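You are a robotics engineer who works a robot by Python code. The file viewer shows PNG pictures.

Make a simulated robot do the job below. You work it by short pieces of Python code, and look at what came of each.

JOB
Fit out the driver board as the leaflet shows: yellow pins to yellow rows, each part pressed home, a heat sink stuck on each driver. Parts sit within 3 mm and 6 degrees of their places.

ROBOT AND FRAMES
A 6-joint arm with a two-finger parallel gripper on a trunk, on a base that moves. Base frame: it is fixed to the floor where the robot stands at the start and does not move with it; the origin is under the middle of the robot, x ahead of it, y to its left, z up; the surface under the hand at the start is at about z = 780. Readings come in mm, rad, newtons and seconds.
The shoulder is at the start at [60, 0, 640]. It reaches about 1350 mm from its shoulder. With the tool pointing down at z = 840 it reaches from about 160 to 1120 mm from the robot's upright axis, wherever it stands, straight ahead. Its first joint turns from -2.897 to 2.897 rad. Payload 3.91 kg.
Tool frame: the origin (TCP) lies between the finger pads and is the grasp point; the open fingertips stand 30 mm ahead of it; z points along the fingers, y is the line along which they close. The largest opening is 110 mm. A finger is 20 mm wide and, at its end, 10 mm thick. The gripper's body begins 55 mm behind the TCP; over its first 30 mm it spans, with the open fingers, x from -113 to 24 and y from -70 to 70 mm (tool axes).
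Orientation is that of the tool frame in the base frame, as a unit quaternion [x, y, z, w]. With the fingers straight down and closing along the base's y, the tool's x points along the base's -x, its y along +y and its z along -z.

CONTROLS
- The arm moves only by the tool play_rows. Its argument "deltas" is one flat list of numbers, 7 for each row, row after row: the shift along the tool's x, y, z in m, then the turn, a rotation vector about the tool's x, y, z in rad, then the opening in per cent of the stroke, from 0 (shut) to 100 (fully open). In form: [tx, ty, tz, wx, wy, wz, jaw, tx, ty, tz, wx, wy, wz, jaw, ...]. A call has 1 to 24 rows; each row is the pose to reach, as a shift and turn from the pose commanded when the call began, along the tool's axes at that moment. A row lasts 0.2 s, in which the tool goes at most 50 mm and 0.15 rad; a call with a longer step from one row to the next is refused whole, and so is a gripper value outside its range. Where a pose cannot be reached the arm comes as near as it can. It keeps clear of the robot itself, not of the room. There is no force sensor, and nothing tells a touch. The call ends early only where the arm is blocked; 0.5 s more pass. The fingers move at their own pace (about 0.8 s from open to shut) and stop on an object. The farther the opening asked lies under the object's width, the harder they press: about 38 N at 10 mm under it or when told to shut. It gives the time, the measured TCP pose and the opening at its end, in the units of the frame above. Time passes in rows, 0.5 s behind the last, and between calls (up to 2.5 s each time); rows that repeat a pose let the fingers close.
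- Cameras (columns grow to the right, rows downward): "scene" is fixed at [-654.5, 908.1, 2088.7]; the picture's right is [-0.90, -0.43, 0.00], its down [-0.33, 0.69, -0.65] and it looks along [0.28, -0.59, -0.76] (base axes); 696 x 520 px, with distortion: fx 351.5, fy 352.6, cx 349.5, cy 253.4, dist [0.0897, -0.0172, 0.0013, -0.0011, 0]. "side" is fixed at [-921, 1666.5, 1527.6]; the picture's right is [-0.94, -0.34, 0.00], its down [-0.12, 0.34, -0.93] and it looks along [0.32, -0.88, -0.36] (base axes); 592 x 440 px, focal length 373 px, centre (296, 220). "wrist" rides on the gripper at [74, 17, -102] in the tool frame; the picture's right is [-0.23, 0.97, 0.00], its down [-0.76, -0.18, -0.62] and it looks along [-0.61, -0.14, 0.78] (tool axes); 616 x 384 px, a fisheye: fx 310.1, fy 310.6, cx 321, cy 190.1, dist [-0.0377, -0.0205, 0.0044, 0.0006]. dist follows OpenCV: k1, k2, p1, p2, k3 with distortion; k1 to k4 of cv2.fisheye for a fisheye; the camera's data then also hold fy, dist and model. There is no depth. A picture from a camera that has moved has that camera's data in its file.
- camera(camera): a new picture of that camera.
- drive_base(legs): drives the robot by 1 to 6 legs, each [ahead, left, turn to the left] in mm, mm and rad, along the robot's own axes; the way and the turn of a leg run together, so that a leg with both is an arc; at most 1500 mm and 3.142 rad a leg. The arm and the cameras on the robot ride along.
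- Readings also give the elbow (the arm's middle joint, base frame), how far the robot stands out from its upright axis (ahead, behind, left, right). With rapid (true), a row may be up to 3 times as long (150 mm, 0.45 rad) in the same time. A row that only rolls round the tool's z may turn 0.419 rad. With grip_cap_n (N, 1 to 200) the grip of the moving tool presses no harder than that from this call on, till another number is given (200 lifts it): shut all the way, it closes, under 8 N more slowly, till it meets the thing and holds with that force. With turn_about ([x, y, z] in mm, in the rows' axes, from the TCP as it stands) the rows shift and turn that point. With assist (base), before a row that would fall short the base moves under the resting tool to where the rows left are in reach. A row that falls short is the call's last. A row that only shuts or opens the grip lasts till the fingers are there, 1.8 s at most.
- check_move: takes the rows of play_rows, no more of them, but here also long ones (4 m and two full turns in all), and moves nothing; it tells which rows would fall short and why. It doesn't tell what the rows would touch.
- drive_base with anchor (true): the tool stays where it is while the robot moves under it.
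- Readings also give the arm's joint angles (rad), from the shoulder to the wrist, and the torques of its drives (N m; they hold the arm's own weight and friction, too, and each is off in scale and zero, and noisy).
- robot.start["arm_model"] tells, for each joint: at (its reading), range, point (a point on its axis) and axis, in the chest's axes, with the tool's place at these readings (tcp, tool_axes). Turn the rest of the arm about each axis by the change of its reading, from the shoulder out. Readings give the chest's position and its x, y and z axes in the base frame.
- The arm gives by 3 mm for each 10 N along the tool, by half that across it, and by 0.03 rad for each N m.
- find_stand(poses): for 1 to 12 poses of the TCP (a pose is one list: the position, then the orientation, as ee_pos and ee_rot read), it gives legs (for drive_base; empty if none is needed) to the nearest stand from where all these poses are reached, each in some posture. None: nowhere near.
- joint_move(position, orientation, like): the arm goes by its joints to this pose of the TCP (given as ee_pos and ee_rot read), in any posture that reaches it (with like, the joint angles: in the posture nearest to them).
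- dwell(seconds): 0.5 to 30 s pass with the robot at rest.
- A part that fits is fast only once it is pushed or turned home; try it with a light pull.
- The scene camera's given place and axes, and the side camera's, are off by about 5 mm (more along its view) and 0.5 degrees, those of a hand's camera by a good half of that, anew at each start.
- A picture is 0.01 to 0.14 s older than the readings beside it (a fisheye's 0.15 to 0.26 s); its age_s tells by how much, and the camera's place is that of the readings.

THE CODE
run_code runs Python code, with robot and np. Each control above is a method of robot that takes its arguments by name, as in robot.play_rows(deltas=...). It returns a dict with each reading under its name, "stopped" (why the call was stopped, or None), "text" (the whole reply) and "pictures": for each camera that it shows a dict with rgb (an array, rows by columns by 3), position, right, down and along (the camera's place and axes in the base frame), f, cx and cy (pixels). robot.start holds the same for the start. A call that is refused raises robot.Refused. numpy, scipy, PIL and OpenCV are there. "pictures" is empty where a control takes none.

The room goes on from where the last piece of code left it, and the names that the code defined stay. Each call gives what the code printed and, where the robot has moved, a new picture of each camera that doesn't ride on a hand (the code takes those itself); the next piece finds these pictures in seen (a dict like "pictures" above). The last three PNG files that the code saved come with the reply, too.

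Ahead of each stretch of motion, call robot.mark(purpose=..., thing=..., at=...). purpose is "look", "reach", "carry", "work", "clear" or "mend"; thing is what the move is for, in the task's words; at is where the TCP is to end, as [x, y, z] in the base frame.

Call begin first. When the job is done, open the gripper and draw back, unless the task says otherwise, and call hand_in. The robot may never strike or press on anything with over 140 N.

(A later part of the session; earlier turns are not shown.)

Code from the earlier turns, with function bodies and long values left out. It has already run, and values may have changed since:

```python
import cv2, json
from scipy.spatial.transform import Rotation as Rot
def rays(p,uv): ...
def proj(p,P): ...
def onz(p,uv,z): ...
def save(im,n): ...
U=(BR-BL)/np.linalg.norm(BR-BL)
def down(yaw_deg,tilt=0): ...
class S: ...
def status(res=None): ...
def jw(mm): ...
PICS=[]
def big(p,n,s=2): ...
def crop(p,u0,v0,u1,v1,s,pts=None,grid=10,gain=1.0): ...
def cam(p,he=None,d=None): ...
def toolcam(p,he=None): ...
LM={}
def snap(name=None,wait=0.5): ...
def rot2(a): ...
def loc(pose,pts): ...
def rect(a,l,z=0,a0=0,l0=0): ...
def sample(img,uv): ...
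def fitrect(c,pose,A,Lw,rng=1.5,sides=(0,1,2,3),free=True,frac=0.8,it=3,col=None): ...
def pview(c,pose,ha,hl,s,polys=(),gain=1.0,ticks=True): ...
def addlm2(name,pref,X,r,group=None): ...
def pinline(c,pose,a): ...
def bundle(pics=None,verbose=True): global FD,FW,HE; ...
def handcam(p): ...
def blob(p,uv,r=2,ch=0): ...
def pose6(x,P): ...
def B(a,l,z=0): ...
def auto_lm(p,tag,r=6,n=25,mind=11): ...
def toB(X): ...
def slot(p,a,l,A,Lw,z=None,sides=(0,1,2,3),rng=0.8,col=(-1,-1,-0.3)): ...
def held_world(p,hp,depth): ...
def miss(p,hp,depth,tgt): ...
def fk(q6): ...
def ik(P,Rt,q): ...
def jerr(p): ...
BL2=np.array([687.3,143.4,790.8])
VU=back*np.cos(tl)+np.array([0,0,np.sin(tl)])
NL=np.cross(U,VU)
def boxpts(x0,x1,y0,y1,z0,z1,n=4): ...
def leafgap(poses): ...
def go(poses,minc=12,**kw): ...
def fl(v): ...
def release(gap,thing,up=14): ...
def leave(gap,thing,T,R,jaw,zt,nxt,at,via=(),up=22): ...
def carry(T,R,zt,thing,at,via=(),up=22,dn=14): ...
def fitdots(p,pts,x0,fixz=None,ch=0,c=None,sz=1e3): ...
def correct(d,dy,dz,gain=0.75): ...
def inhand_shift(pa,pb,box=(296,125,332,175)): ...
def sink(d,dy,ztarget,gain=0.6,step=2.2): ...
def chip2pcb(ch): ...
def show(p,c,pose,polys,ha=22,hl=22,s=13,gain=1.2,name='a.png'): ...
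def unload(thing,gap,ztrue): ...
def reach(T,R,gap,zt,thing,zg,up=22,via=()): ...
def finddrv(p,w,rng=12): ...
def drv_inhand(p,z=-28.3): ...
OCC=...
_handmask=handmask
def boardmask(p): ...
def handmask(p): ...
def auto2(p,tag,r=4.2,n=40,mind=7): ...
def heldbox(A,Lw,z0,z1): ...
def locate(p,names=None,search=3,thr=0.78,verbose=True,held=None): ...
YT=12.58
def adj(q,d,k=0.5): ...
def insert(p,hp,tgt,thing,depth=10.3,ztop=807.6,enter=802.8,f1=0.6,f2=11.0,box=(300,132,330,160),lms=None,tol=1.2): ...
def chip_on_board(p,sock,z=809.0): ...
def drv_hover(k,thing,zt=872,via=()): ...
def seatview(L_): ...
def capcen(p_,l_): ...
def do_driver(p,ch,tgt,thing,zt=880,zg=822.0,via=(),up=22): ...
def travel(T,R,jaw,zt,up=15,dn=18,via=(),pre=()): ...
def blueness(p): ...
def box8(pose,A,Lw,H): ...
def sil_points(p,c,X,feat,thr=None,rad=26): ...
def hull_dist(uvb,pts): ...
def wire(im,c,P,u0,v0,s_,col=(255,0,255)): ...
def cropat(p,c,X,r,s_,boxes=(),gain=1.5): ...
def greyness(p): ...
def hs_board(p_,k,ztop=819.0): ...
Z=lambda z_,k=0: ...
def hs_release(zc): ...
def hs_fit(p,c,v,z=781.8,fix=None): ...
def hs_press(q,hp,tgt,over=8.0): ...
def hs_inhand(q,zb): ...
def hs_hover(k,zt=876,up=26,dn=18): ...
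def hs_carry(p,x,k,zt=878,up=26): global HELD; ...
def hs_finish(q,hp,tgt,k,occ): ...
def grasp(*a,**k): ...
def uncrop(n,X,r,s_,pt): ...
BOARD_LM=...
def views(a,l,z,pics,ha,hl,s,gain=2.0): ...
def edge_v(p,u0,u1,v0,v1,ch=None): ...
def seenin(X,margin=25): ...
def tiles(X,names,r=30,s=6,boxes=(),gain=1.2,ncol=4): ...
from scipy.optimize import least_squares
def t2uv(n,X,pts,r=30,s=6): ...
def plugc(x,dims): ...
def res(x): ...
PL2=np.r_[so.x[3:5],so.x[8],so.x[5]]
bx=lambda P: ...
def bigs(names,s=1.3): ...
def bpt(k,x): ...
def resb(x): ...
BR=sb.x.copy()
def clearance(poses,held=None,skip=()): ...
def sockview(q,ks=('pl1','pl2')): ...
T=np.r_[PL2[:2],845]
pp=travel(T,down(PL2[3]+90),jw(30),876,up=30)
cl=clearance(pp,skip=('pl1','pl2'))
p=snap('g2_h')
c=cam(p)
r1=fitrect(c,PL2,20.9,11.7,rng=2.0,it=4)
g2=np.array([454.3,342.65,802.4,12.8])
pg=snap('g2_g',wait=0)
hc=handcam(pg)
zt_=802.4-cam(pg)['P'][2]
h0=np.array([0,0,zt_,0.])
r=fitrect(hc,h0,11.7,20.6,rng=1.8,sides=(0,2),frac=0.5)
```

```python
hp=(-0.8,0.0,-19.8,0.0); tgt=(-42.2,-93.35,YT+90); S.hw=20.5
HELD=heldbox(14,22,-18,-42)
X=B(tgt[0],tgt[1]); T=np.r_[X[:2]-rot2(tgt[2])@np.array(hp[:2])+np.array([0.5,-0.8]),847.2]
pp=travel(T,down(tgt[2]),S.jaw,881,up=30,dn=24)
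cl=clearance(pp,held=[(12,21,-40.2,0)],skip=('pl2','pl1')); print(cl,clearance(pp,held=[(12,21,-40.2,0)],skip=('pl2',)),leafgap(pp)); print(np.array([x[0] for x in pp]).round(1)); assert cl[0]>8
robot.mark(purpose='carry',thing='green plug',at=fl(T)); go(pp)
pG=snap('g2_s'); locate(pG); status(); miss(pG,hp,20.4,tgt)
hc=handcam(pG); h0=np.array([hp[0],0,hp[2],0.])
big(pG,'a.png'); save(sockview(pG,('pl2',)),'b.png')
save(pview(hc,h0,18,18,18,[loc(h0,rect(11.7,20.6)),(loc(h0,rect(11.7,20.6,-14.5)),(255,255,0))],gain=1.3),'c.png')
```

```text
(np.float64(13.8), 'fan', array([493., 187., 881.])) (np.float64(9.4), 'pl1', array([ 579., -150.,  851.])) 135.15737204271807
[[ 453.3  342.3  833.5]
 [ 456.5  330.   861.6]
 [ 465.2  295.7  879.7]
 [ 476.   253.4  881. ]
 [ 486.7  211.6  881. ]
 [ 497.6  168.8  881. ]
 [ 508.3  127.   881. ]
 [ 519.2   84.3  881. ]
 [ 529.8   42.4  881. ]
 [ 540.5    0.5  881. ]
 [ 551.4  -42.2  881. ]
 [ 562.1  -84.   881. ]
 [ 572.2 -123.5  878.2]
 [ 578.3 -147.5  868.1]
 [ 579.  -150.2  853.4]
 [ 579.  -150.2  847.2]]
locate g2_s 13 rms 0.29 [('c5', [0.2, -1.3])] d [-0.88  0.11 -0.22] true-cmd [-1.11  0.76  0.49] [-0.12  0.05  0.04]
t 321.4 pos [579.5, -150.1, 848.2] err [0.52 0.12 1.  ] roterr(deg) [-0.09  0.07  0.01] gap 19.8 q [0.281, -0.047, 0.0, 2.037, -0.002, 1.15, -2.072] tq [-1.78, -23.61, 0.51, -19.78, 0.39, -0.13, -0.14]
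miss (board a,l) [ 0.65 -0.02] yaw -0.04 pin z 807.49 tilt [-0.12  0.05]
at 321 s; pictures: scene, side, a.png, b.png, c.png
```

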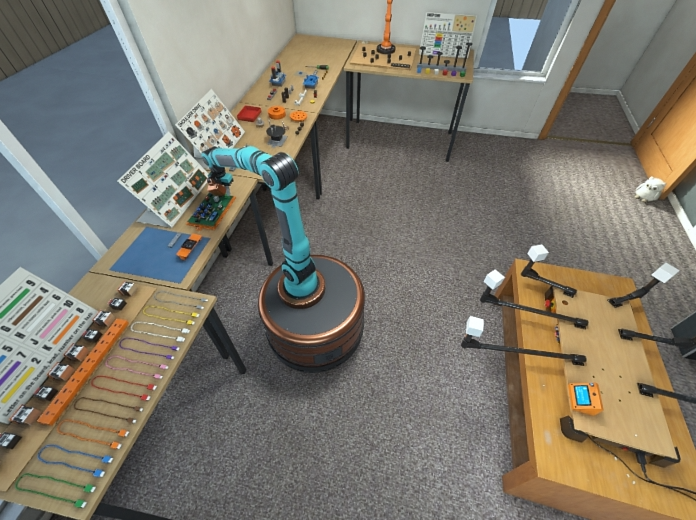

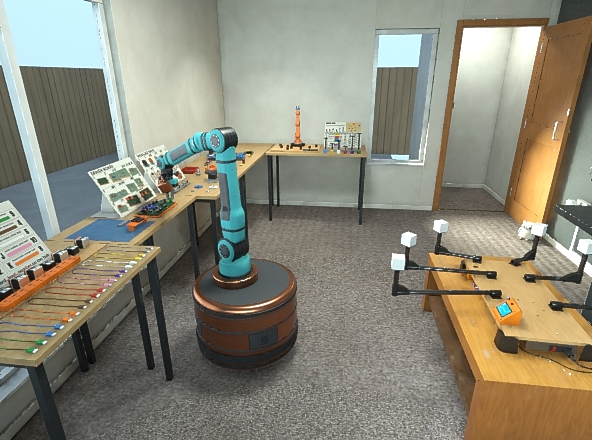

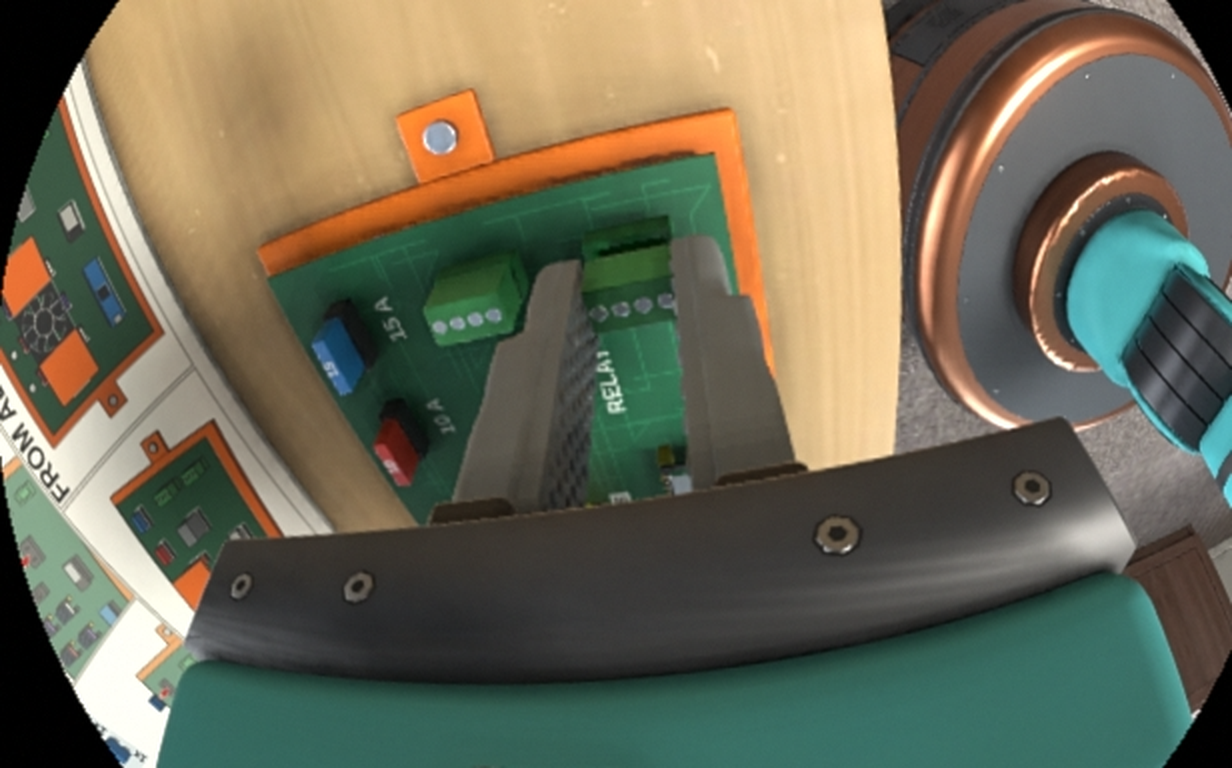

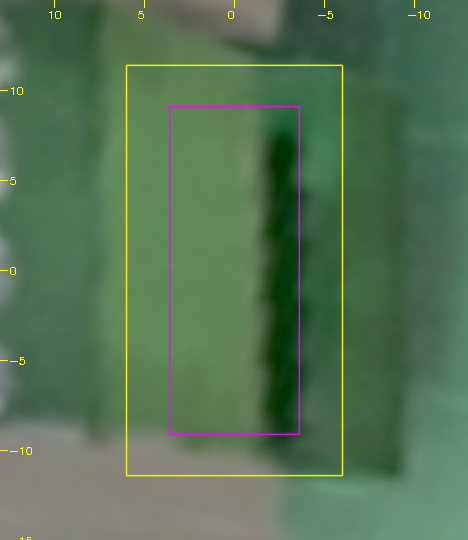

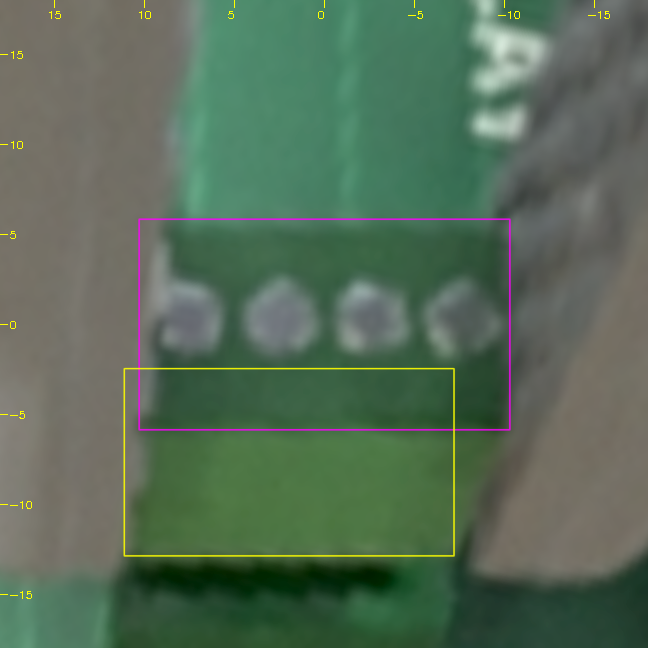

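```python
ok=insert(pG,hp,tgt,'green plug',depth=20.4,ztop=818.0,enter=802.8,box=(297,143,334,163),tol=0.9)
print(ok,S.p)
save(np.hstack([crop(x,275,95,355,175,6) for x in PICS[-3:]]),'a.png')
```

```text
miss (board a,l) [ 0.65 -0.02] yaw -0.04 pin z 807.49 tilt [-0.12  0.05]
locate green plug_i 13 rms 0.13 [] d [-0.49 -1.58  0.05] true-cmd [-0.87  0.56  3.88] [-0.23  0.1   0.03]
miss (board a,l) [ 0.12 -0.05] yaw -0.01 pin z 802.08 tilt [-0.23  0.1 ]
slip px [-0.01 -0.02  0.99] TCP z 842.28
locate green plug_p 13 rms 0.12 [] d [-0.6  -0.64  0.48] true-cmd [-0.84  0.3  11.36] [-0.04 -0.24  0.04]
miss (board a,l) [-0.12  0.13] yaw -0.02 pin z 797.96 tilt [-0.04 -0.24]
slip px [-0.02 -0.01  0.99] TCP z 838.16 top z 818.36
t 324.6 pos [579.3, -149.9, 837.9] err [ 0.   -0.11 11.1 ] roterr(deg) [-0.05 -0.25  0.1 ] gap 19.8 q [0.283, -0.038, 0.0, 2.047, 0.002, 1.127, -2.075] tq [0.78, -6.91, 0.77, -5.17, -0.52, -0.23, -0.18]
True [ 579.3  -149.79  826.8 ]
at 325 s; pictures: scene, side, a.png
```

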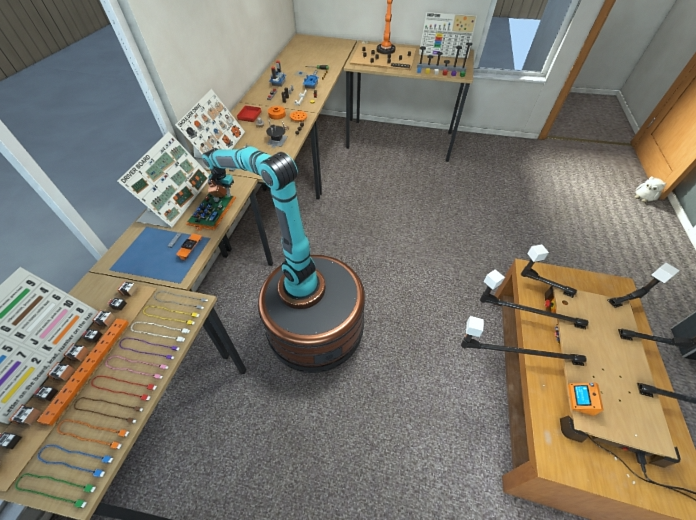

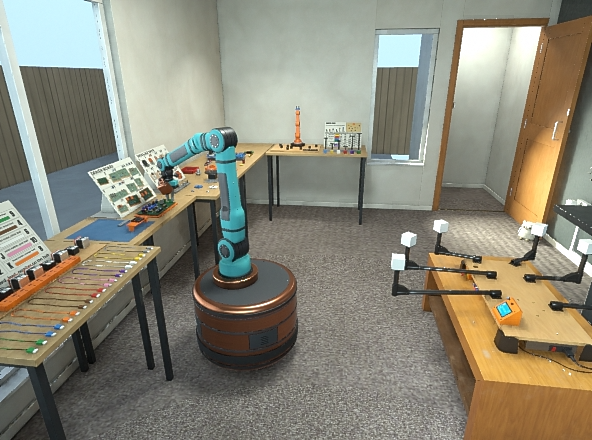

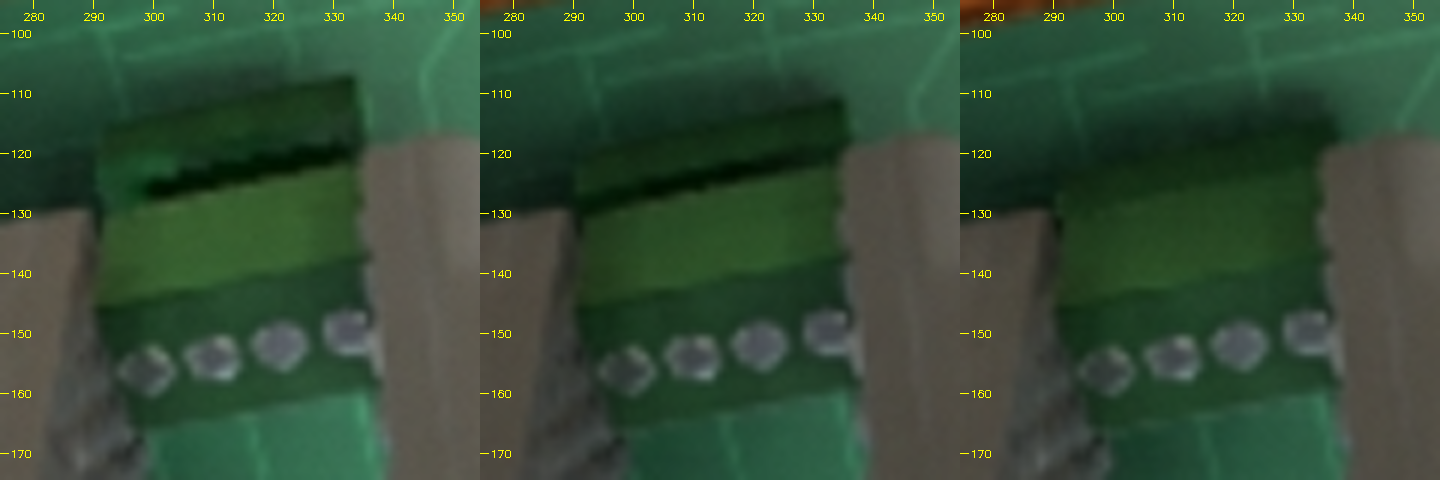

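```python
OCC['pl2']=[-42.2,-93.3,24,13,24]
byname={x['name']:x for x in PICS}
for k,al in (('R',(21.5,-15.95)),('L',(21.0,112.0))):
    L=[l for l in seenin(B(*al,803.5)) if 'd' in byname[l[1]]]; print(k,len(L)); print([(l[1],l[0],l[2],l[3]) for l in L])
```

```text
R 51
[('Pa_p', 134, 234, 23), ('purple driver_p', 135, 346, 72), ('purple driver_i', 139, 236, 22), ('purple driver_i', 139, 345, 70), ('white driver_p', 139, 255, 91), ('hs_Pu1_p', 142, 238, 21), ('purple driver_c', 142, 343, 68), ('hs_Pu2_p', 143, 342, 66), ('purple driver_s', 144, 238, 19), ('purple driver_s', 144, 348, 68), ('white driver_i', 144, 257, 87), ('hs_W2_p', 146, 256, 84), ('Wa_s', 147, 263, 87), ('hs_Pu2_s', 147, 343, 67), ('white driver_c', 147, 260, 86), ('hs_Pu1_s', 148, 241, 20), ('hs_W2_s', 151, 261, 86), ('nano_i3', 152, 136, 23), ('nano_pull', 152, 135, 23), ('nano_i4', 153, 136, 23), ('nano_i2', 154, 138, 22), ('nano_i', 156, 140, 21), ('nano_t1', 157, 144, 19), ('nano_t2', 157, 143, 19), ('nano_t3', 157, 143, 19), ('nano_s2', 159, 144, 19), ('nano_s3', 159, 144, 19), ('nano_s4', 159, 144, 20), ('radio_p', 163, 189, 152), ('radio_p2', 163, 189, 152), ('radio_p3', 163, 188, 150), ('nano_s', 165, 147, 23), ('radio_i', 166, 191, 148), ('red fuse_p', 166, 377, 180), ('radio_t1', 168, 193, 144), ('radio_t2', 168, 193, 144), ('radio_s2', 170, 193, 143), ('red fuse_i', 170, 375, 175), ('radio_s', 172, 194, 143), ('red fuse_c', 172, 374, 170), ('red fuse_c', 172, 375, 170), ('fr_s', 176, 377, 174), ('blue fuse_p', 192, 384, 229), ('blue fuse_i', 195, 382, 223), ('blue fuse_c', 198, 381, 219), ('g1_s', 205, 311, 232), ('green plug_i', 205, 309, 240), ('green plug_c', 207, 310, 236), ('board1', 220, 314, 114), ('start', 360, 249, 26), ('mat1', 421, 56, 162)]
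L 12
[('hs_t2', 175, 365, 164), ('hs_t1', 176, 364, 164), ('Pa_p', 190, 309, 237), ('nano_t2', 193, 232, 220), ('nano_t3', 193, 231, 220), ('purple driver_i', 193, 309, 231), ('nano_t1', 194, 232, 219), ('hs_Pu1_p', 195, 309, 228), ('purple driver_s', 197, 307, 224), ('hs_Pu1_s', 200, 309, 222), ('board1', 248, 480, 108), ('mat1', 326, 119, 142)]
at 325 s; pictures: none, as the robot has not moved
```

```python
def holeview(al,pics,z=803.5,s=11):
    ims=[]
    for q in pics:
        q=byname[q] if isinstance(q,str) else q
        c=cam(q); ps=np.r_[B(*al,z),YT]
        im=pview(c,ps,16,11,s,[loc(ps,rect(10.6,5.6)),(loc(ps,rect(24,12)),(255,255,0))],gain=2.0); cv2.putText(im,q['name'],(30,im.shape[0]-6),0,0.45,(255,255,255),1); ims.append(im)
    return np.hstack(ims)
near=[x for x in PICS if 'd' in x]
LL=sorted([(np.linalg.norm(cam(x)['position']-B(21,112,803.5)),x['name'],np.round(proj(cam(x),B(21,112,803.5))[0]).tolist()) for x in near])[:30]; print([(round(a),b,c) for a,b,c in LL])
save(np.vstack([holeview((21.5,-15.95),['purple driver_p','white driver_p','hs_Pu2_s','nano_i3','radio_p','red fuse_p']),holeview((21.0,112.0),['hs_t2','hs_t1','Pa_p','nano_t2','hs_Pu1_s','board1'])]),'a.png')
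```

```text
[(162, 'red driver_p', [367.0, 183.0]), (167, 'white driver_p', [293.0, 197.0]), (167, 'red driver_i', [365.0, 177.0]), (167, 'Wb_p2', [293.0, 197.0]), (168, 'hs_back', [365.0, 174.0]), (168, 'hs_p', [365.0, 174.0]), (168, 'hs_p2', [365.0, 174.0]), (168, 'hs_l', [365.0, 174.0]), (168, 'hs_R1_p', [362.0, 174.0]), (168, 'hs_rel', [364.0, 173.0]), (168, 'hs_nudge', [360.0, 174.0]), (169, 'hs_u1', [365.0, 173.0]), (169, 'hs_R1_f', [365.0, 174.0]), (169, 'hs_c', [364.0, 171.0]), (169, 'hs_t3', [364.0, 172.0]), (170, 'red driver_c', [364.0, 172.0]), (170, 'hs_nudge2', [370.0, 172.0]), (170, 'white driver_i', [293.0, 191.0]), (170, 'hs_pull', [363.0, 175.0]), (171, 'red driver_s', [363.0, 167.0]), (172, 'hs_W1_p', [294.0, 189.0]), (172, 'hs_R1_s', [365.0, 168.0]), (174, 'white driver_c', [293.0, 188.0]), (175, 'hs_t2', [365.0, 165.0]), (175, 'white driver_s', [296.0, 180.0]), (176, 'hs_t1', [365.0, 164.0]), (176, 'hs_W1_s', [292.0, 181.0]), (186, 'red driver_p', [374.0, 227.0]), (189, 'hs_R2_p', [372.0, 216.0]), (189, 'red driver_i', [372.0, 222.0])]
at 325 s; pictures: a.png
```

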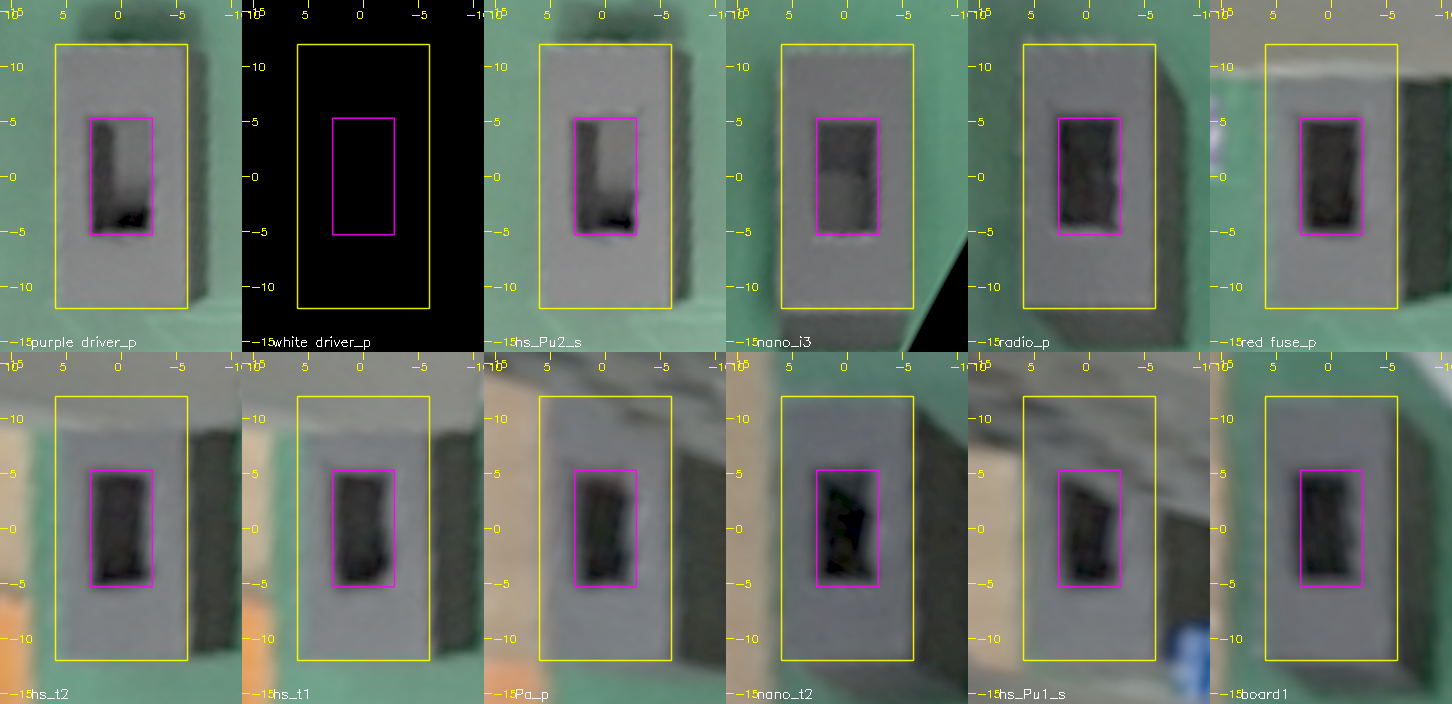

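```python
T=np.r_[BR[:2],868]; R=down(BR[2]+90)
sp=(S.p.copy(),S.jaw); S.p=np.r_[S.p[:2],837.3]; S.jaw=jw(28)
pp=travel(T,R,jw(66),878,up=30,dn=6); cl=clearance(pp,skip=('pl2','pl1')); print(cl,clearance(pp,skip=('pl2',)))
S.p,S.jaw=sp; assert cl[0]>7
unload('green plug',28,838.1)
pp=travel(T,R,jw(66),878,up=30,dn=6)
robot.mark(purpose='reach',thing='fan bridge',at=fl(np.r_[T[:2],845])); go(pp)
p=snap('br_h'); status(); c=cam(p); print(c['P'])
big(p,'a.png')
```

```text
(np.float64(10.4), 'relay', array([ 575., -131.,  871.])) (np.float64(5.3), 'pl1', array([ 579., -150.,  848.]))
t 329.4 pos [503.6, 218.6, 868.4] err [-0.74  0.79  0.4 ] roterr(deg) [0.06 0.25 0.06] gap 65.9 q [-0.457, -0.133, 0.0, 2.079, 0.002, 1.196, -1.295] tq [-1.56, -18.13, 0.75, -20.36, 0.38, -0.17, -0.16]
[504.29 219.47 868.77]
at 329 s; pictures: scene, side, a.png
```

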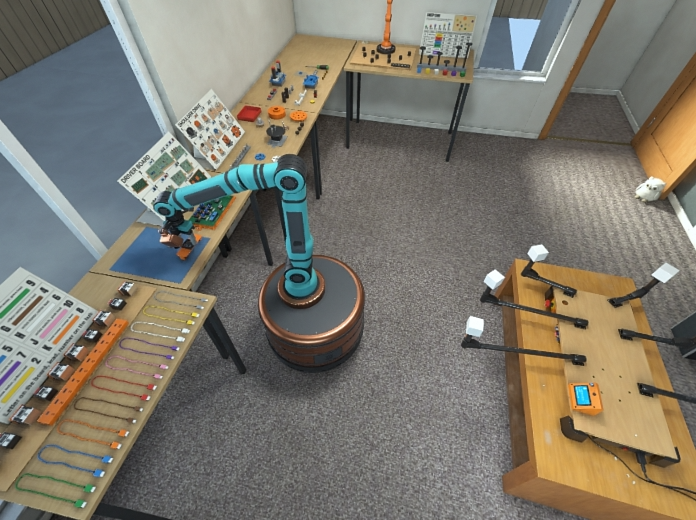

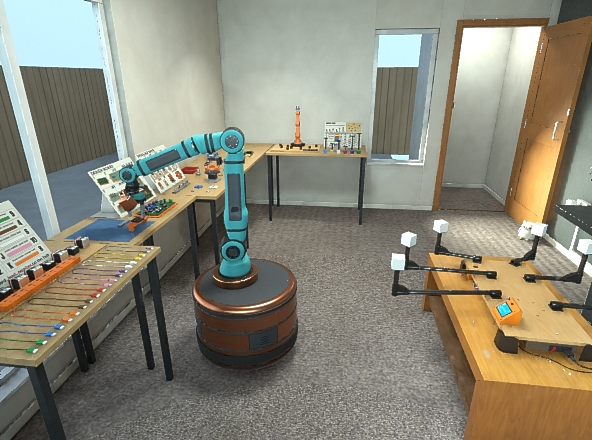

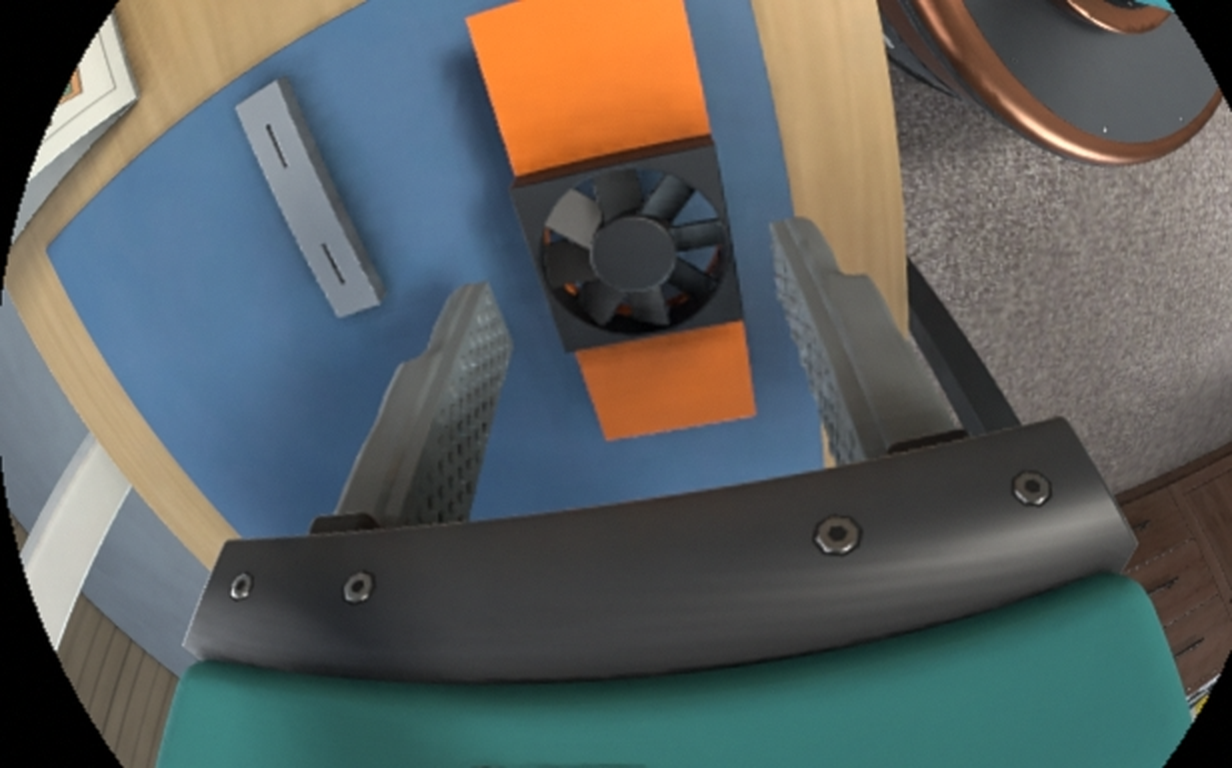

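```python
def brR(x): return Rot.from_euler('z',x[3],degrees=True).as_matrix()@Rot.from_euler('xy',x[4:6],degrees=True).as_matrix()
def brP(x,Q): return np.asarray(Q,float)@brR(x).T+np.array(x[:3])
def brpts(dm):
    W,L,F,H=dm; P=[];N=[]
    for s in (1,-1):
        for l in list(np.arange(-66,-28,3.))+list(np.arange(40,67,3.)): P.append([s*W/2,l,0]);N.append([s,0,0])
    for a in np.arange(-22,23,3.):
        P+=[[a,-L/2,0],[a,L/2,0],[a,-F/2,0],[a*.9,F/2,H]]; N+=[[0,-1,0],[0,1,0],[0,1,0],[0,-1,0]]
    return np.array(P),np.array(N,float)
def fitbridge(q,c,x0,dm=(50,138,50,10),free=(0,1,2,3),rng=3.5,fdm=(),verbose=True):
    img=q['rgb'].astype(np.float32); F=img[...,0]*1.0; hm=_handmask(q)>50
    x=np.r_[np.array(x0,float),np.zeros(6-len(x0))]; dm=np.array(dm,float); free=list(free); fdm=list(fdm)
    for it in range(3):
        P,N=brpts(dm); uv=proj(c,brP(x,P)); Tn=np.cross(N,[0,0,1.]); tt=proj(c,brP(x,P+Tn))-uv; nn=np.c_[tt[:,1],-tt[:,0]]; nn/=np.linalg.norm(nn,axis=1)[:,None]
        nn*=np.sign(((proj(c,brP(x,P+N))-uv)*nn).sum(1))[:,None]
        r=rng if it==0 else 2.0; off=np.arange(-r-1,r+1.01,0.1); ok=[];E=[]
        for i in range(len(P)):
            u,v=uv[i]
            if not(5<u<610 and 4<v<378) or hm[int(v),int(u)]: continue
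            g=uv[i]+off[:,None,None]*nn[i]+np.linspace(-1.2,1.2,7)[None,:,None]*tt[i]
            pr=sample(F[...,None].repeat(3,2),g)[...,0].mean(1); pr=cv2.GaussianBlur(pr[:,None],(1,0),sigmaX=0.01,sigmaY=5,borderType=cv2.BORDER_REPLICATE)[:,0]
            gr=-np.gradient(pr); j=gr[8:-8].argmax()+8
            if gr[j]<1.5 or j in(8,len(off)-9): continue
            ok.append(i); E.append(uv[i]+off[j]*nn[i])
        E=np.array(E)
        def f(v):
            xx=x.copy(); xx[free]=v[:len(free)]; dd=dm.copy(); dd[fdm]=v[len(free):]
            return ((proj(c,brP(xx,brpts(dd)[0][ok]))-E)*nn[ok]).sum(1)
        s=least_squares(f,np.r_[x[free],dm[fdm]],loss='soft_l1',f_scale=0.3); x[free]=s.x[:len(free)]; dm[fdm]=s.x[len(free):]
    if verbose: print('bridge',q['name'],len(ok),'rms %.2f'%np.sqrt((s.fun**2).mean()),np.round(x,2),np.round(dm,2))
    return x,dm
x0=[BR[0],BR[1],817.05,BR[2]]
fitbridge(p,c,x0); fitbridge(p,c,x0,free=(0,1,3),fdm=(0,1,2,3)); xb,_=fitbridge(p,c,x0,free=(0,1,3)); fitbridge(p,c,x0,free=(0,1,2,3,4,5))
for n in ('g1_h','g1_g','mat1'): fitbridge(byname[n],cam(byname[n]),x0,free=(0,1,3))
```

```text
bridge br_h 87 rms 0.30 [504.35 217.88 816.9    9.96   0.     0.  ] [ 50. 138.  50.  10.]
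bridge br_h 87 rms 0.09 [504.33 217.87 817.05   9.94   0.     0.  ] [ 50.15 137.82  49.82   9.49]
bridge br_h 87 rms 0.31 [504.34 217.81 817.05   9.96   0.     0.  ] [ 50. 138.  50.  10.]
bridge br_h 87 rms 0.28 [504.31 217.89 816.92   9.94  -0.07  -0.46] [ 50. 138.  50.  10.]
bridge g1_h 63 rms 0.48 [504.83 217.94 817.05  10.27   0.     0.  ] [ 50. 138.  50.  10.]
bridge g1_g 49 rms 0.80 [505.03 217.71 817.05  10.15   0.     0.  ] [ 50. 138.  50.  10.]
bridge mat1 91 rms 0.46 [504.72 218.15 817.05   9.99   0.     0.  ] [ 50. 138.  50.  10.]
at 329 s; pictures: none, as the robot has not moved
```

```python
gb=np.array([504.33,217.87,817.0,9.95])
grasp(p,gb,90,843.6,'fan bridge')
pg=snap('br_g',wait=0); cg=cam(pg); print(cg['P'])
hc=handcam(pg); h0=[0,0,817.0-cg['P'][2],-90]
DM=(50.15,137.82,49.82,9.49)
big(pg,'a.png')
fitbridge(pg,hc,h0,dm=DM,free=(0,1,3)); hb,_=fitbridge(pg,hc,h0,dm=DM); fitbridge(pg,hc,h0,dm=DM,free=(0,1,2,3,4,5))
```

```text
t 331.2 pos [505.2, 216.3, 843.3] err [ 0.85 -0.74  0.4 ] roterr(deg) [ 0.15  0.18 -0.13] gap 49.1 q [-0.452, -0.119, 0.0, 2.115, 0.002, 1.147, -1.292] tq [-1.68, -18.9, 0.65, -19.55, 0.29, -0.34, -0.14]
[505.37 216.56 843.28]
bridge br_g 77 rms 0.27 [  1.24   0.04 -26.28 -89.84   0.     0.  ] [ 50.15 137.82  49.82   9.49]
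bridge br_g 77 rms 0.21 [  1.1    0.08 -25.98 -89.84   0.     0.  ] [ 50.15 137.82  49.82   9.49]
bridge br_g 77 rms 0.13 [  1.01   0.03 -25.81 -89.82  -0.09   0.94] [ 50.15 137.82  49.82   9.49]
at 331 s; pictures: scene, side, a.png
```

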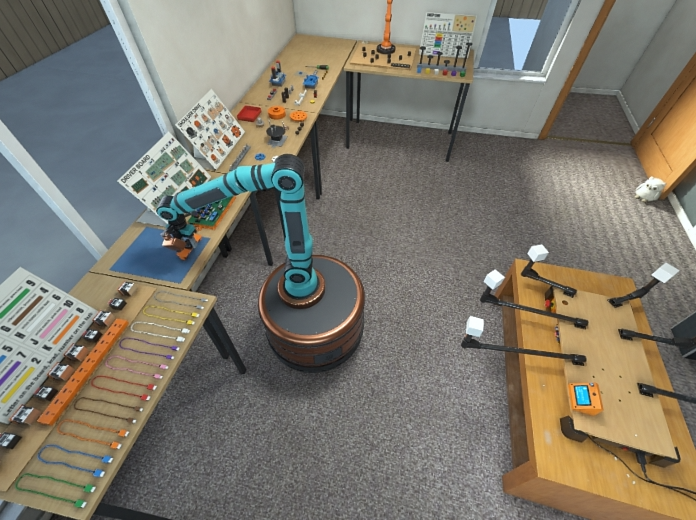

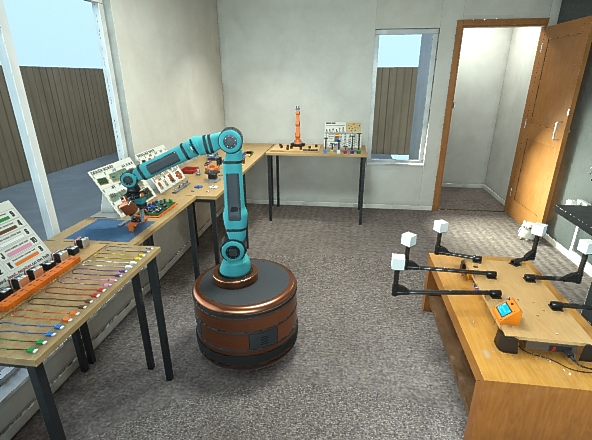

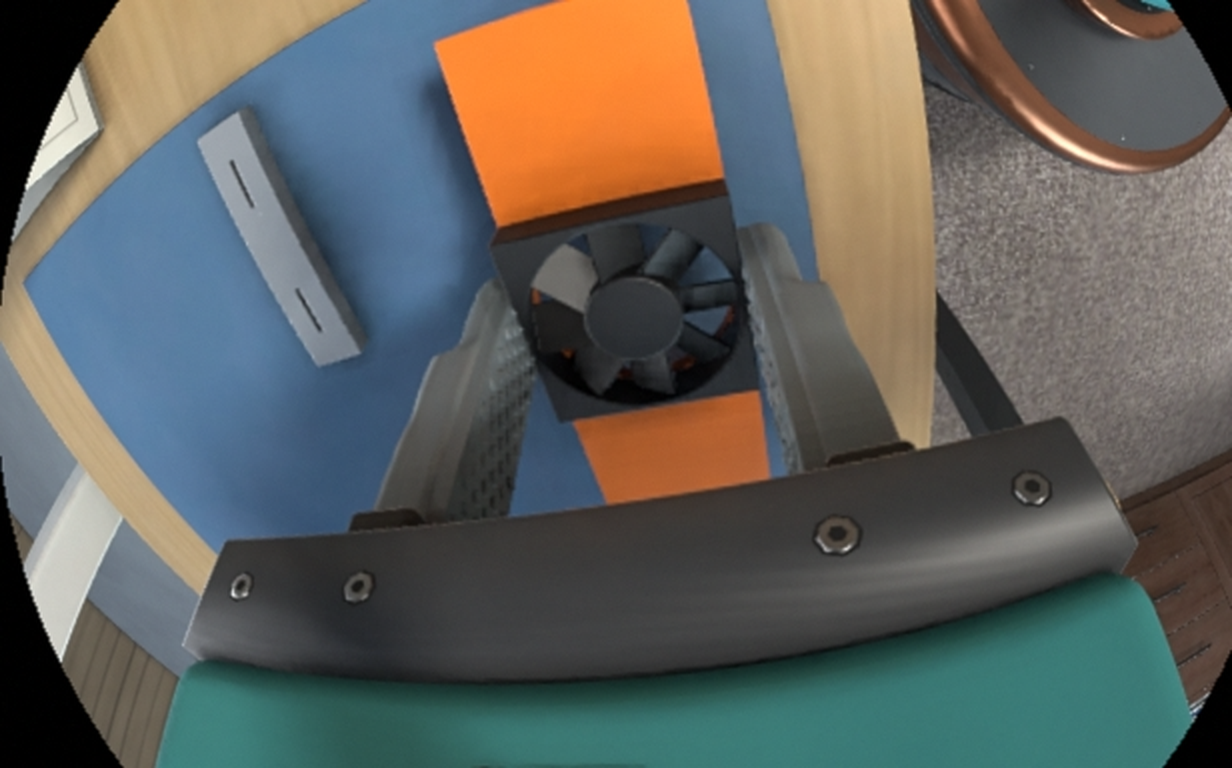

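```python
hp=(1.1,0.06,-26.1,0.16); tgt=(21.25,48.03,12.55+90); S.hw=49.5; EXTRA=[]
HELD=heldbox(145,54,-25,-31)+heldbox(56,54,-15,-26)
X=B(tgt[0],tgt[1]); T=np.r_[X[:2]-rot2(tgt[2])@np.array(hp[:2])+np.array([0.8,-0.6]),868.3]; R=down(tgt[2]-hp[3])
pp=travel(T,R,S.jaw,896,up=20,dn=22)
hb_=[(10,24,-55,65.1),(10,24,-55,-62.9),(5,10,-61.1,65.1),(5,10,-61.1,-62.9),(138,50,-29.2,1.1)]
cl=clearance(pp,held=hb_,skip=('bl','br')); print(cl,leafgap(pp)); print(np.array([x[0] for x in pp]).round(1)); assert cl[0]>8
robot.mark(purpose='carry',thing='fan bridge',at=fl(T)); go(pp)
pB=snap('br_s'); locate(pB); status(); miss(pB,hp,35.0,tgt)
fitbridge(pB,handcam(pB),hb[:4],dm=DM); fitbridge(pB,handcam(pB),hb[:4],dm=DM,free=(0,1,2,3,4,5))
big(pB,'a.png')
```

```text
(np.float64(9.5), 'dn2', array([604.,  15., 891.])) 83.71902025467304
[[504.7 216.3 853.4]
 [512.4 200.7 880. ]
 [527.9 169.4 895.4]
 [546.1 132.6 896. ]
 [564.3  95.5 896. ]
 [582.6  58.5 896. ]
 [599.5  24.3 894.3]
 [610.3   2.6 887.1]
 [611.6  -0.2 874. ]
 [611.6  -0.2 868.3]]
locate br_s 10 rms 0.08 [] d [-0.38 -0.19  1.27] true-cmd [ 0.73 -0.84  1.28] [ 0.07 -0.1  -0.11]
t 334.3 pos [613.3, -1.2, 867.8] err [ 1.67 -0.99 -0.5 ] roterr(deg) [ 0.11 -0.23 -0.05] gap 49.1 q [0.002, -0.038, 0.0, 1.984, 0.002, 1.192, -1.789] tq [-1.86, -24.7, 0.74, -20.69, 0.39, -0.08, -0.15]
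miss (board a,l) [-1.31  1.69] yaw 0.11 pin z 808.48 tilt [ 0.07 -0.1 ]
bridge br_s 74 rms 0.22 [  1.09   0.09 -25.94 -89.83   0.     0.  ] [ 50.15 137.82  49.82   9.49]
bridge br_s 74 rms 0.12 [  1.02   0.04 -25.78 -89.81  -0.08   1.05] [ 50.15 137.82  49.82   9.49]
at 334 s; pictures: scene, side, a.png
```

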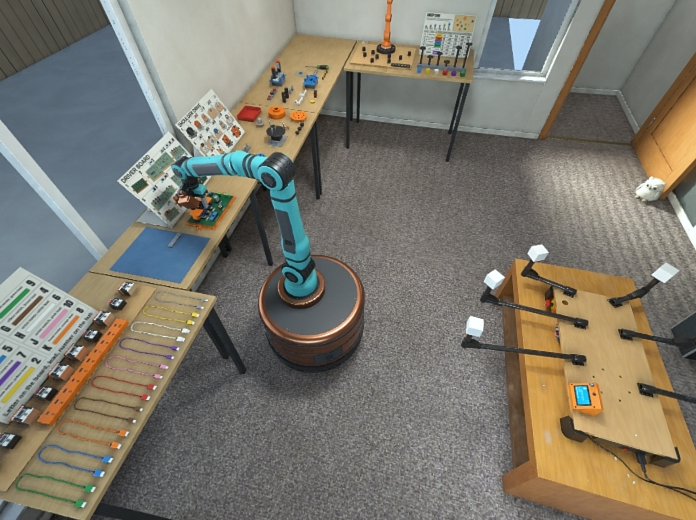

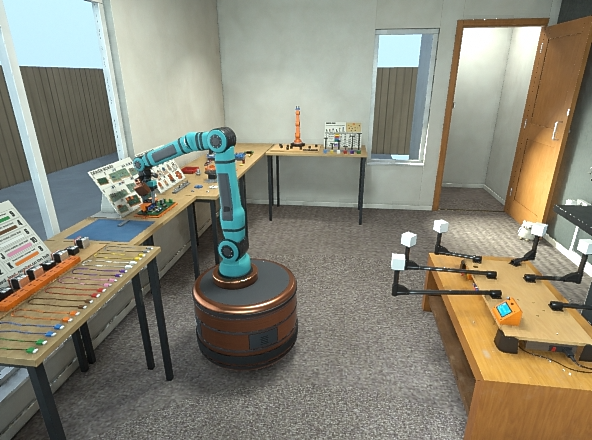

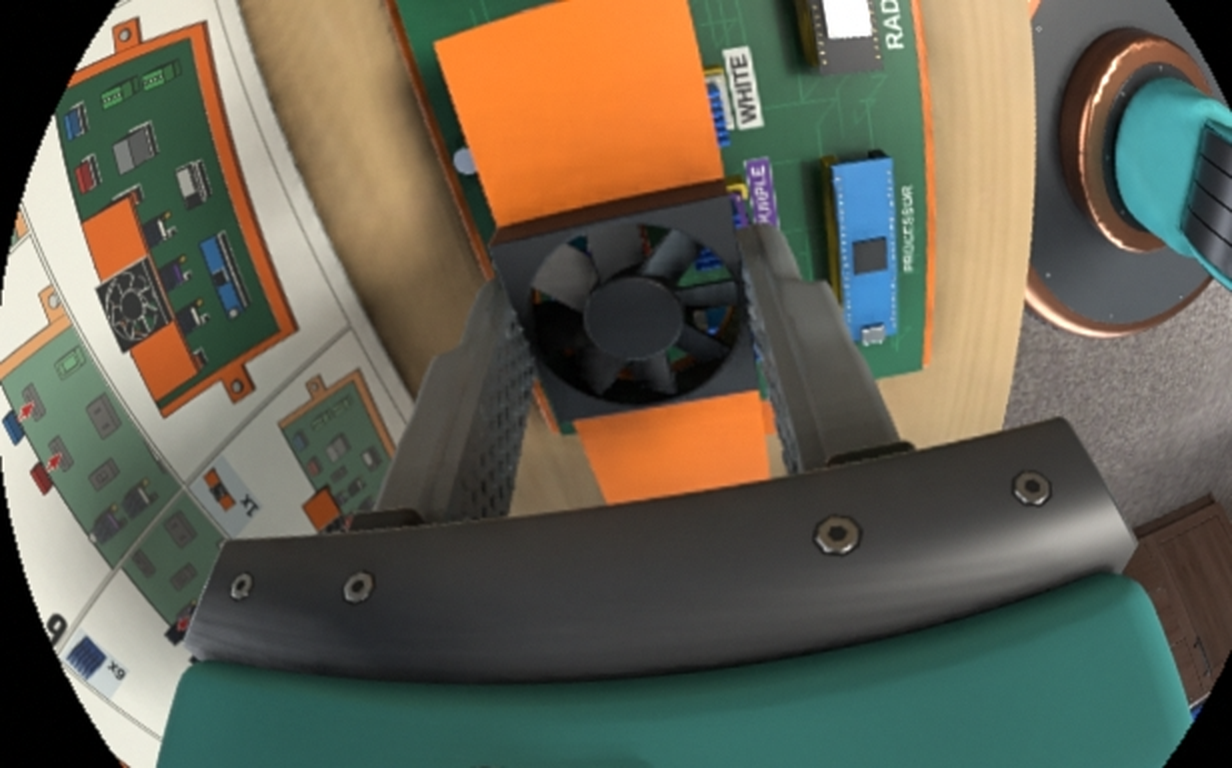

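```python
used=[n for n in LM if id(pB) in LM[n]['obs']]
print([(n,np.round(toB(LM[n]['X']),1).tolist()) for n in used]); print(len(LM),len(BOARD_LM),[n for n in LM if n not in BOARD_LM])
cB=cam(pB)
near=sorted([(round(np.linalg.norm(cam(x)['position']-cB['position'])),i,x['name'],np.round(toB(cam(x)['position'])).tolist(),sum(id(x) in LM[n]['obs'] for n in LM)) for i,x in enumerate(PICS) if 'd' in x])[:25]
for l in near: print(l)
save(crop(pB,0,0,616,384,2,pts=[LM[n]['obs'][id(pB)][1] for n in used],grid=50),'a.png')
```

```text
[('u2', [-49.7, 25.1, 795.0]), ('u4', [-38.0, 27.0, 795.0]), ('a2', [-16.5, 1.9, 795.0]), ('a8', [-19.8, 26.6, 795.0]), ('a12', [-20.5, 14.6, 795.0]), ('a18', [-21.8, 39.6, 795.0]), ('a21', [-31.9, 17.9, 795.0]), ('a22', [-50.5, 23.9, 795.0]), ('a38', [-45.5, 29.3, 795.0]), ('c0', [-15.2, -4.7, 795.0])]
182 151 ['scL', 'scR', 'matFR', 'chipN', 'chipW', 'can', 'chipP', 'matFL', 'chipN2', 'chipR', 'relay', 'a19', 'a27', 'a30', 'c8', 'c14', 'c15', 'c17', 'c18', 'c20', 'c21', 'c22', 'c23', 'c24', 'c25', 'c26', 'd1', 'd3', 'd4', 'd10', 'd11']
(0, 128, 'br_s', [5.0, -25.0, 966.0], 10)
(28, 82, 'hs_R2_s', [23.0, -22.0, 945.0], 19)
(29, 91, 'hs_Pu1_s', [-16.0, -22.0, 946.0], 26)
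(30, 56, 'red driver_s', [23.0, -22.0, 942.0], 17)
(32, 47, 'purple driver_s', [-17.0, -22.0, 942.0], 32)
(33, 83, 'hs_R2_p', [24.0, -19.0, 940.0], 13)
(34, 57, 'red driver_i', [23.0, -22.0, 938.0], 19)
(34, 92, 'hs_Pu1_p', [-17.0, -22.0, 940.0], 27)
(36, 48, 'purple driver_i', [-16.0, -22.0, 937.0], 29)
(38, 58, 'red driver_p', [24.0, -21.0, 933.0], 18)
(40, 49, 'Pa_p', [-16.0, -22.0, 932.0], 25)
(44, 85, 'hs_Pu2_s', [24.0, -58.0, 945.0], 43)
(44, 86, 'hs_Pu2_p', [23.0, -55.0, 941.0], 43)
(45, 52, 'purple driver_c', [23.0, -56.0, 940.0], 42)
(45, 94, 'hs_W2_s', [-16.0, -57.0, 943.0], 52)
(45, 95, 'hs_W2_p', [-17.0, -54.0, 939.0], 42)
(46, 36, 'Wa_s', [-15.0, -56.0, 940.0], 51)
(46, 37, 'white driver_c', [-16.0, -56.0, 940.0], 7)
(46, 51, 'purple driver_s', [25.0, -57.0, 941.0], 43)
(46, 76, 'hs_t1', [25.0, 13.0, 948.0], 11)
(46, 77, 'hs_t2', [24.0, 13.0, 948.0], 6)
(47, 38, 'white driver_i', [-17.0, -55.0, 937.0], 48)
(47, 53, 'purple driver_i', [23.0, -56.0, 936.0], 43)
(47, 65, 'hs_R1_s', [24.0, 13.0, 944.0], 13)
(48, 67, 'hs_pull', [23.0, 11.0, 941.0], 12)
at 334 s; pictures: a.png
```

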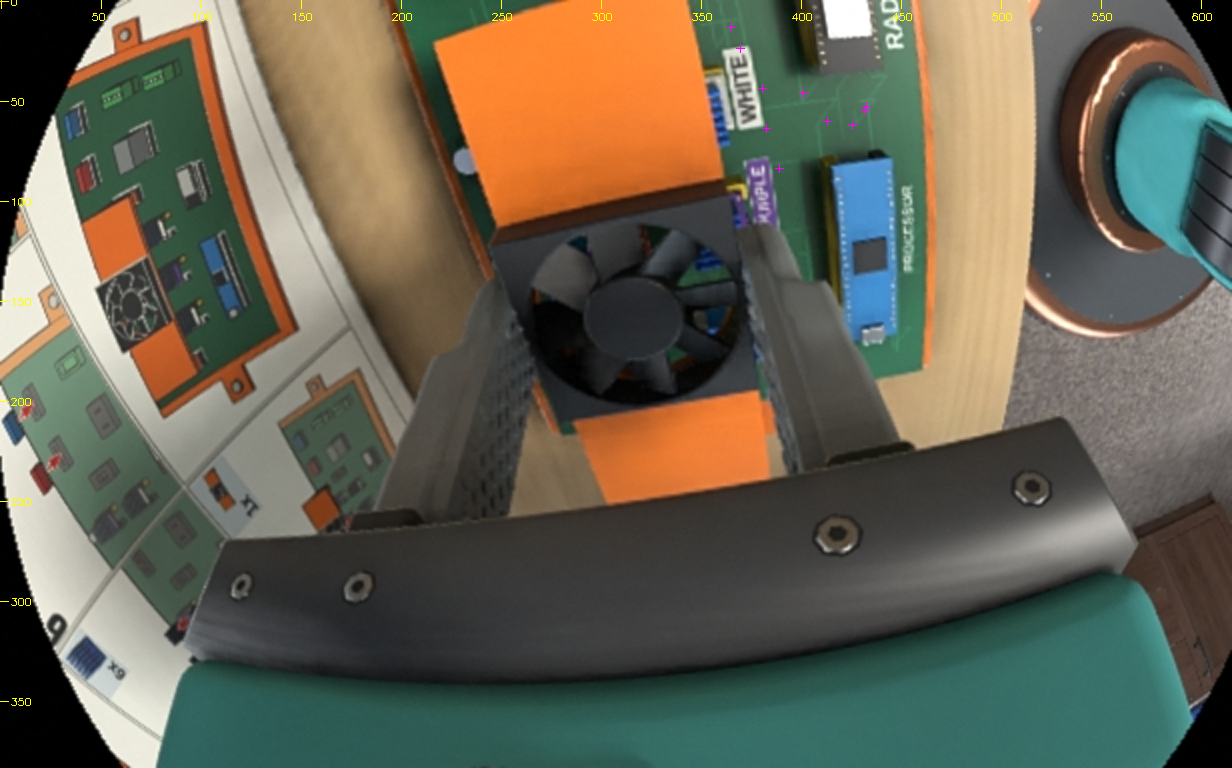

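```python
def ppatch(q,c,X,e1,e2,r,s=4):
    g=np.arange(-r*s,r*s+1)/s; P=X+g[:,None,None]*e1+g[None,:,None]*e2
    uv=proj(c,P.reshape(-1,3)).reshape(len(g),len(g),2)
    return cv2.GaussianBlur(sample(q['rgb'].astype(np.float32),uv).astype(np.float32),(0,0),1.2),uv
def pmatch(T,q,X,e1,e2,r,search,s=4,m=None):
    c=cam(q); uv=proj(c,X)[0]
    if not(6<uv[0]<610 and 6<uv[1]<378): return None
    I,g=ppatch(q,c,X,e1,e2,r+search,s); k=int(search*s); gg=np.round(g[k:-k:3,k:-k:3]).astype(int)
    m=_handmask(q) if m is None else m
    if gg.min()<1 or gg[...,0].max()>614 or gg[...,1].max()>382 or m[gg[...,1],gg[...,0]].max()>50: return None
    M=cv2.matchTemplate(I,T,cv2.TM_CCOEFF_NORMED); j,i=np.unravel_index(M.argmax(),M.shape)
    if min(i,j)==0 or i==M.shape[1]-1 or j==M.shape[0]-1 or M.max()<0.88: return None
    sp=lambda a,b,c:0.5*(a-c)/(a-2*b+c)
    di=i+sp(*M[j,i-1:i+2])-(M.shape[1]-1)/2; dj=j+sp(*M[j-1:j+2,i])-(M.shape[0]-1)/2
    return proj(c,X+dj/s*e1+di/s*e2)[0]
REF=[x for x in PICS if 'd' in x and x is not pB and sum(id(x) in LM[n]['obs'] for n in LM)>=17 and np.linalg.norm(cam(x)['position']-cB['position'])<75]
print(len(REF))
gray=cv2.cvtColor(pB['rgb'],cv2.COLOR_RGB2GRAY); XL=[]
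def addfeat(poly,kind,n,r):
    mk_=np.zeros_like(gray); cv2.fillPoly(mk_,[np.array(poly,np.int32)],255)
    for uv in cv2.goodFeaturesToTrack(gray,n,0.02,9,mask=mk_,blockSize=5)[:,0]:
        if kind=='leaf':
            d=rays(cB,[uv])[0]; X=cB['position']+d*((BL2-cB['position'])@NL)/(d@NL); e1,e2=U,VU
        else: X=onz(cB,[uv],kind)[0]; e1,e2=np.array([1.,0,0]),np.array([0,1.,0])
        T,_=ppatch(pB,cB,X,e1,e2,r); ob=[]
        for q in REF:
            m=pmatch(T,q,X,e1,e2,r,3)
            if m is not None: ob.append((cam(q),m))
        if len(ob)<5: continue
        f=lambda Y:np.r_[np.concatenate([proj(c_,Y)[0]-m for c_,m in ob])/0.25,[(Y[2]-X[2])/0.3] if kind==795.1 else []]
        s=least_squares(f,X,loss='soft_l1'); rm=0.25*np.sqrt((s.fun**2).mean())
        if rm<0.4: XL.append(dict(X=s.x,T=T,e=(e1,e2),r=r,uv=np.array(uv,float),kind=kind,n=len(ob),rm=rm))
addfeat([(60,15),(115,15),(165,165),(200,215),(170,250),(105,255),(50,200),(45,100)],'leaf',60,5)
addfeat([(445,90),(460,90),(460,140),(448,140)],795.1,5,2.5)
addfeat([(442,8),(456,8),(456,26),(442,26)],795.1,2,2.5)
addfeat([(420,115),(448,115),(448,175),(425,175)],807.8,6,3.5)
addfeat([(224,72),(236,72),(236,88),(224,88)],805,1,2.5)
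print(len(XL),[(l['kind'],l['n'],round(l['rm'],2)) for l in XL][-14:])
def locate2(q,verbose=True):
    locate(q,verbose=False); cur=[(LM[n]['X'],LM[n]['obs'][id(q)][1],0.25) for n in LM if id(q) in LM[n]['obs']]
    for it in range(2):
        ob=list(cur)
        for l in XL:
            m=pmatch(l['T'],q,l['X'],*l['e'],l['r'],3 if it==0 else 2)
            if m is not None: ob.append((l['X'],m,0.7 if l['kind']=='leaf' else 0.3))
        X=np.array([o[0] for o in ob]); uv=np.array([o[1] for o in ob]); sg=np.array([o[2] for o in ob])[:,None]
        def f(d):
            e=((proj(cam(q,None,d),X)-uv)/sg).ravel(); return np.r_[e/(1+(e/2)**2)**0.3,d[:3]/0.7,d[3:]/0.002]
        q['d']=least_squares(f,q['d'],x_scale=[1,1,1,.003,.003,.003]).x
    e=proj(cam(q),X)-uv
    if verbose: print('locate2',q['name'],len(cur),len(ob),'rms %.2f'%np.sqrt((e**2).mean()),'board res',np.round(e[:len(cur)].mean(0),2),'d',q['d'][:3],'true-cmd',cam(q)['P']-q['cmd'][0],np.degrees(Rot.from_matrix(cam(q)['Rt']@q['cmd'][1].T).as_rotvec()))
locate2(pB); miss(pB,hp,35.0,tgt)
```

```text
25
70 [('leaf', 14, np.float64(0.18)), ('leaf', 13, np.float64(0.1)), ('leaf', 5, np.float64(0.08)), ('leaf', 18, np.float64(0.19)), (795.1, 15, np.float64(0.14)), (795.1, 13, np.float64(0.16)), (795.1, 8, np.float64(0.14)), (795.1, 12, np.float64(0.15)), (795.1, 20, np.float64(0.09)), (807.8, 5, np.float64(0.31)), (807.8, 23, np.float64(0.14)), (807.8, 20, np.float64(0.19)), (807.8, 18, np.float64(0.14)), (807.8, 23, np.float64(0.09))]
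locate2 br_s 10 70 rms 0.09 board res [ 0.02 -0.01] d [-0.31 -0.19  1.27] true-cmd [ 0.79 -0.85  1.28] [ 0.06 -0.07 -0.14]
miss (board a,l) [-1.34  1.71] yaw 0.14 pin z 808.48 tilt [ 0.06 -0.07]
at 334 s; pictures: none, as the robot has not moved
```

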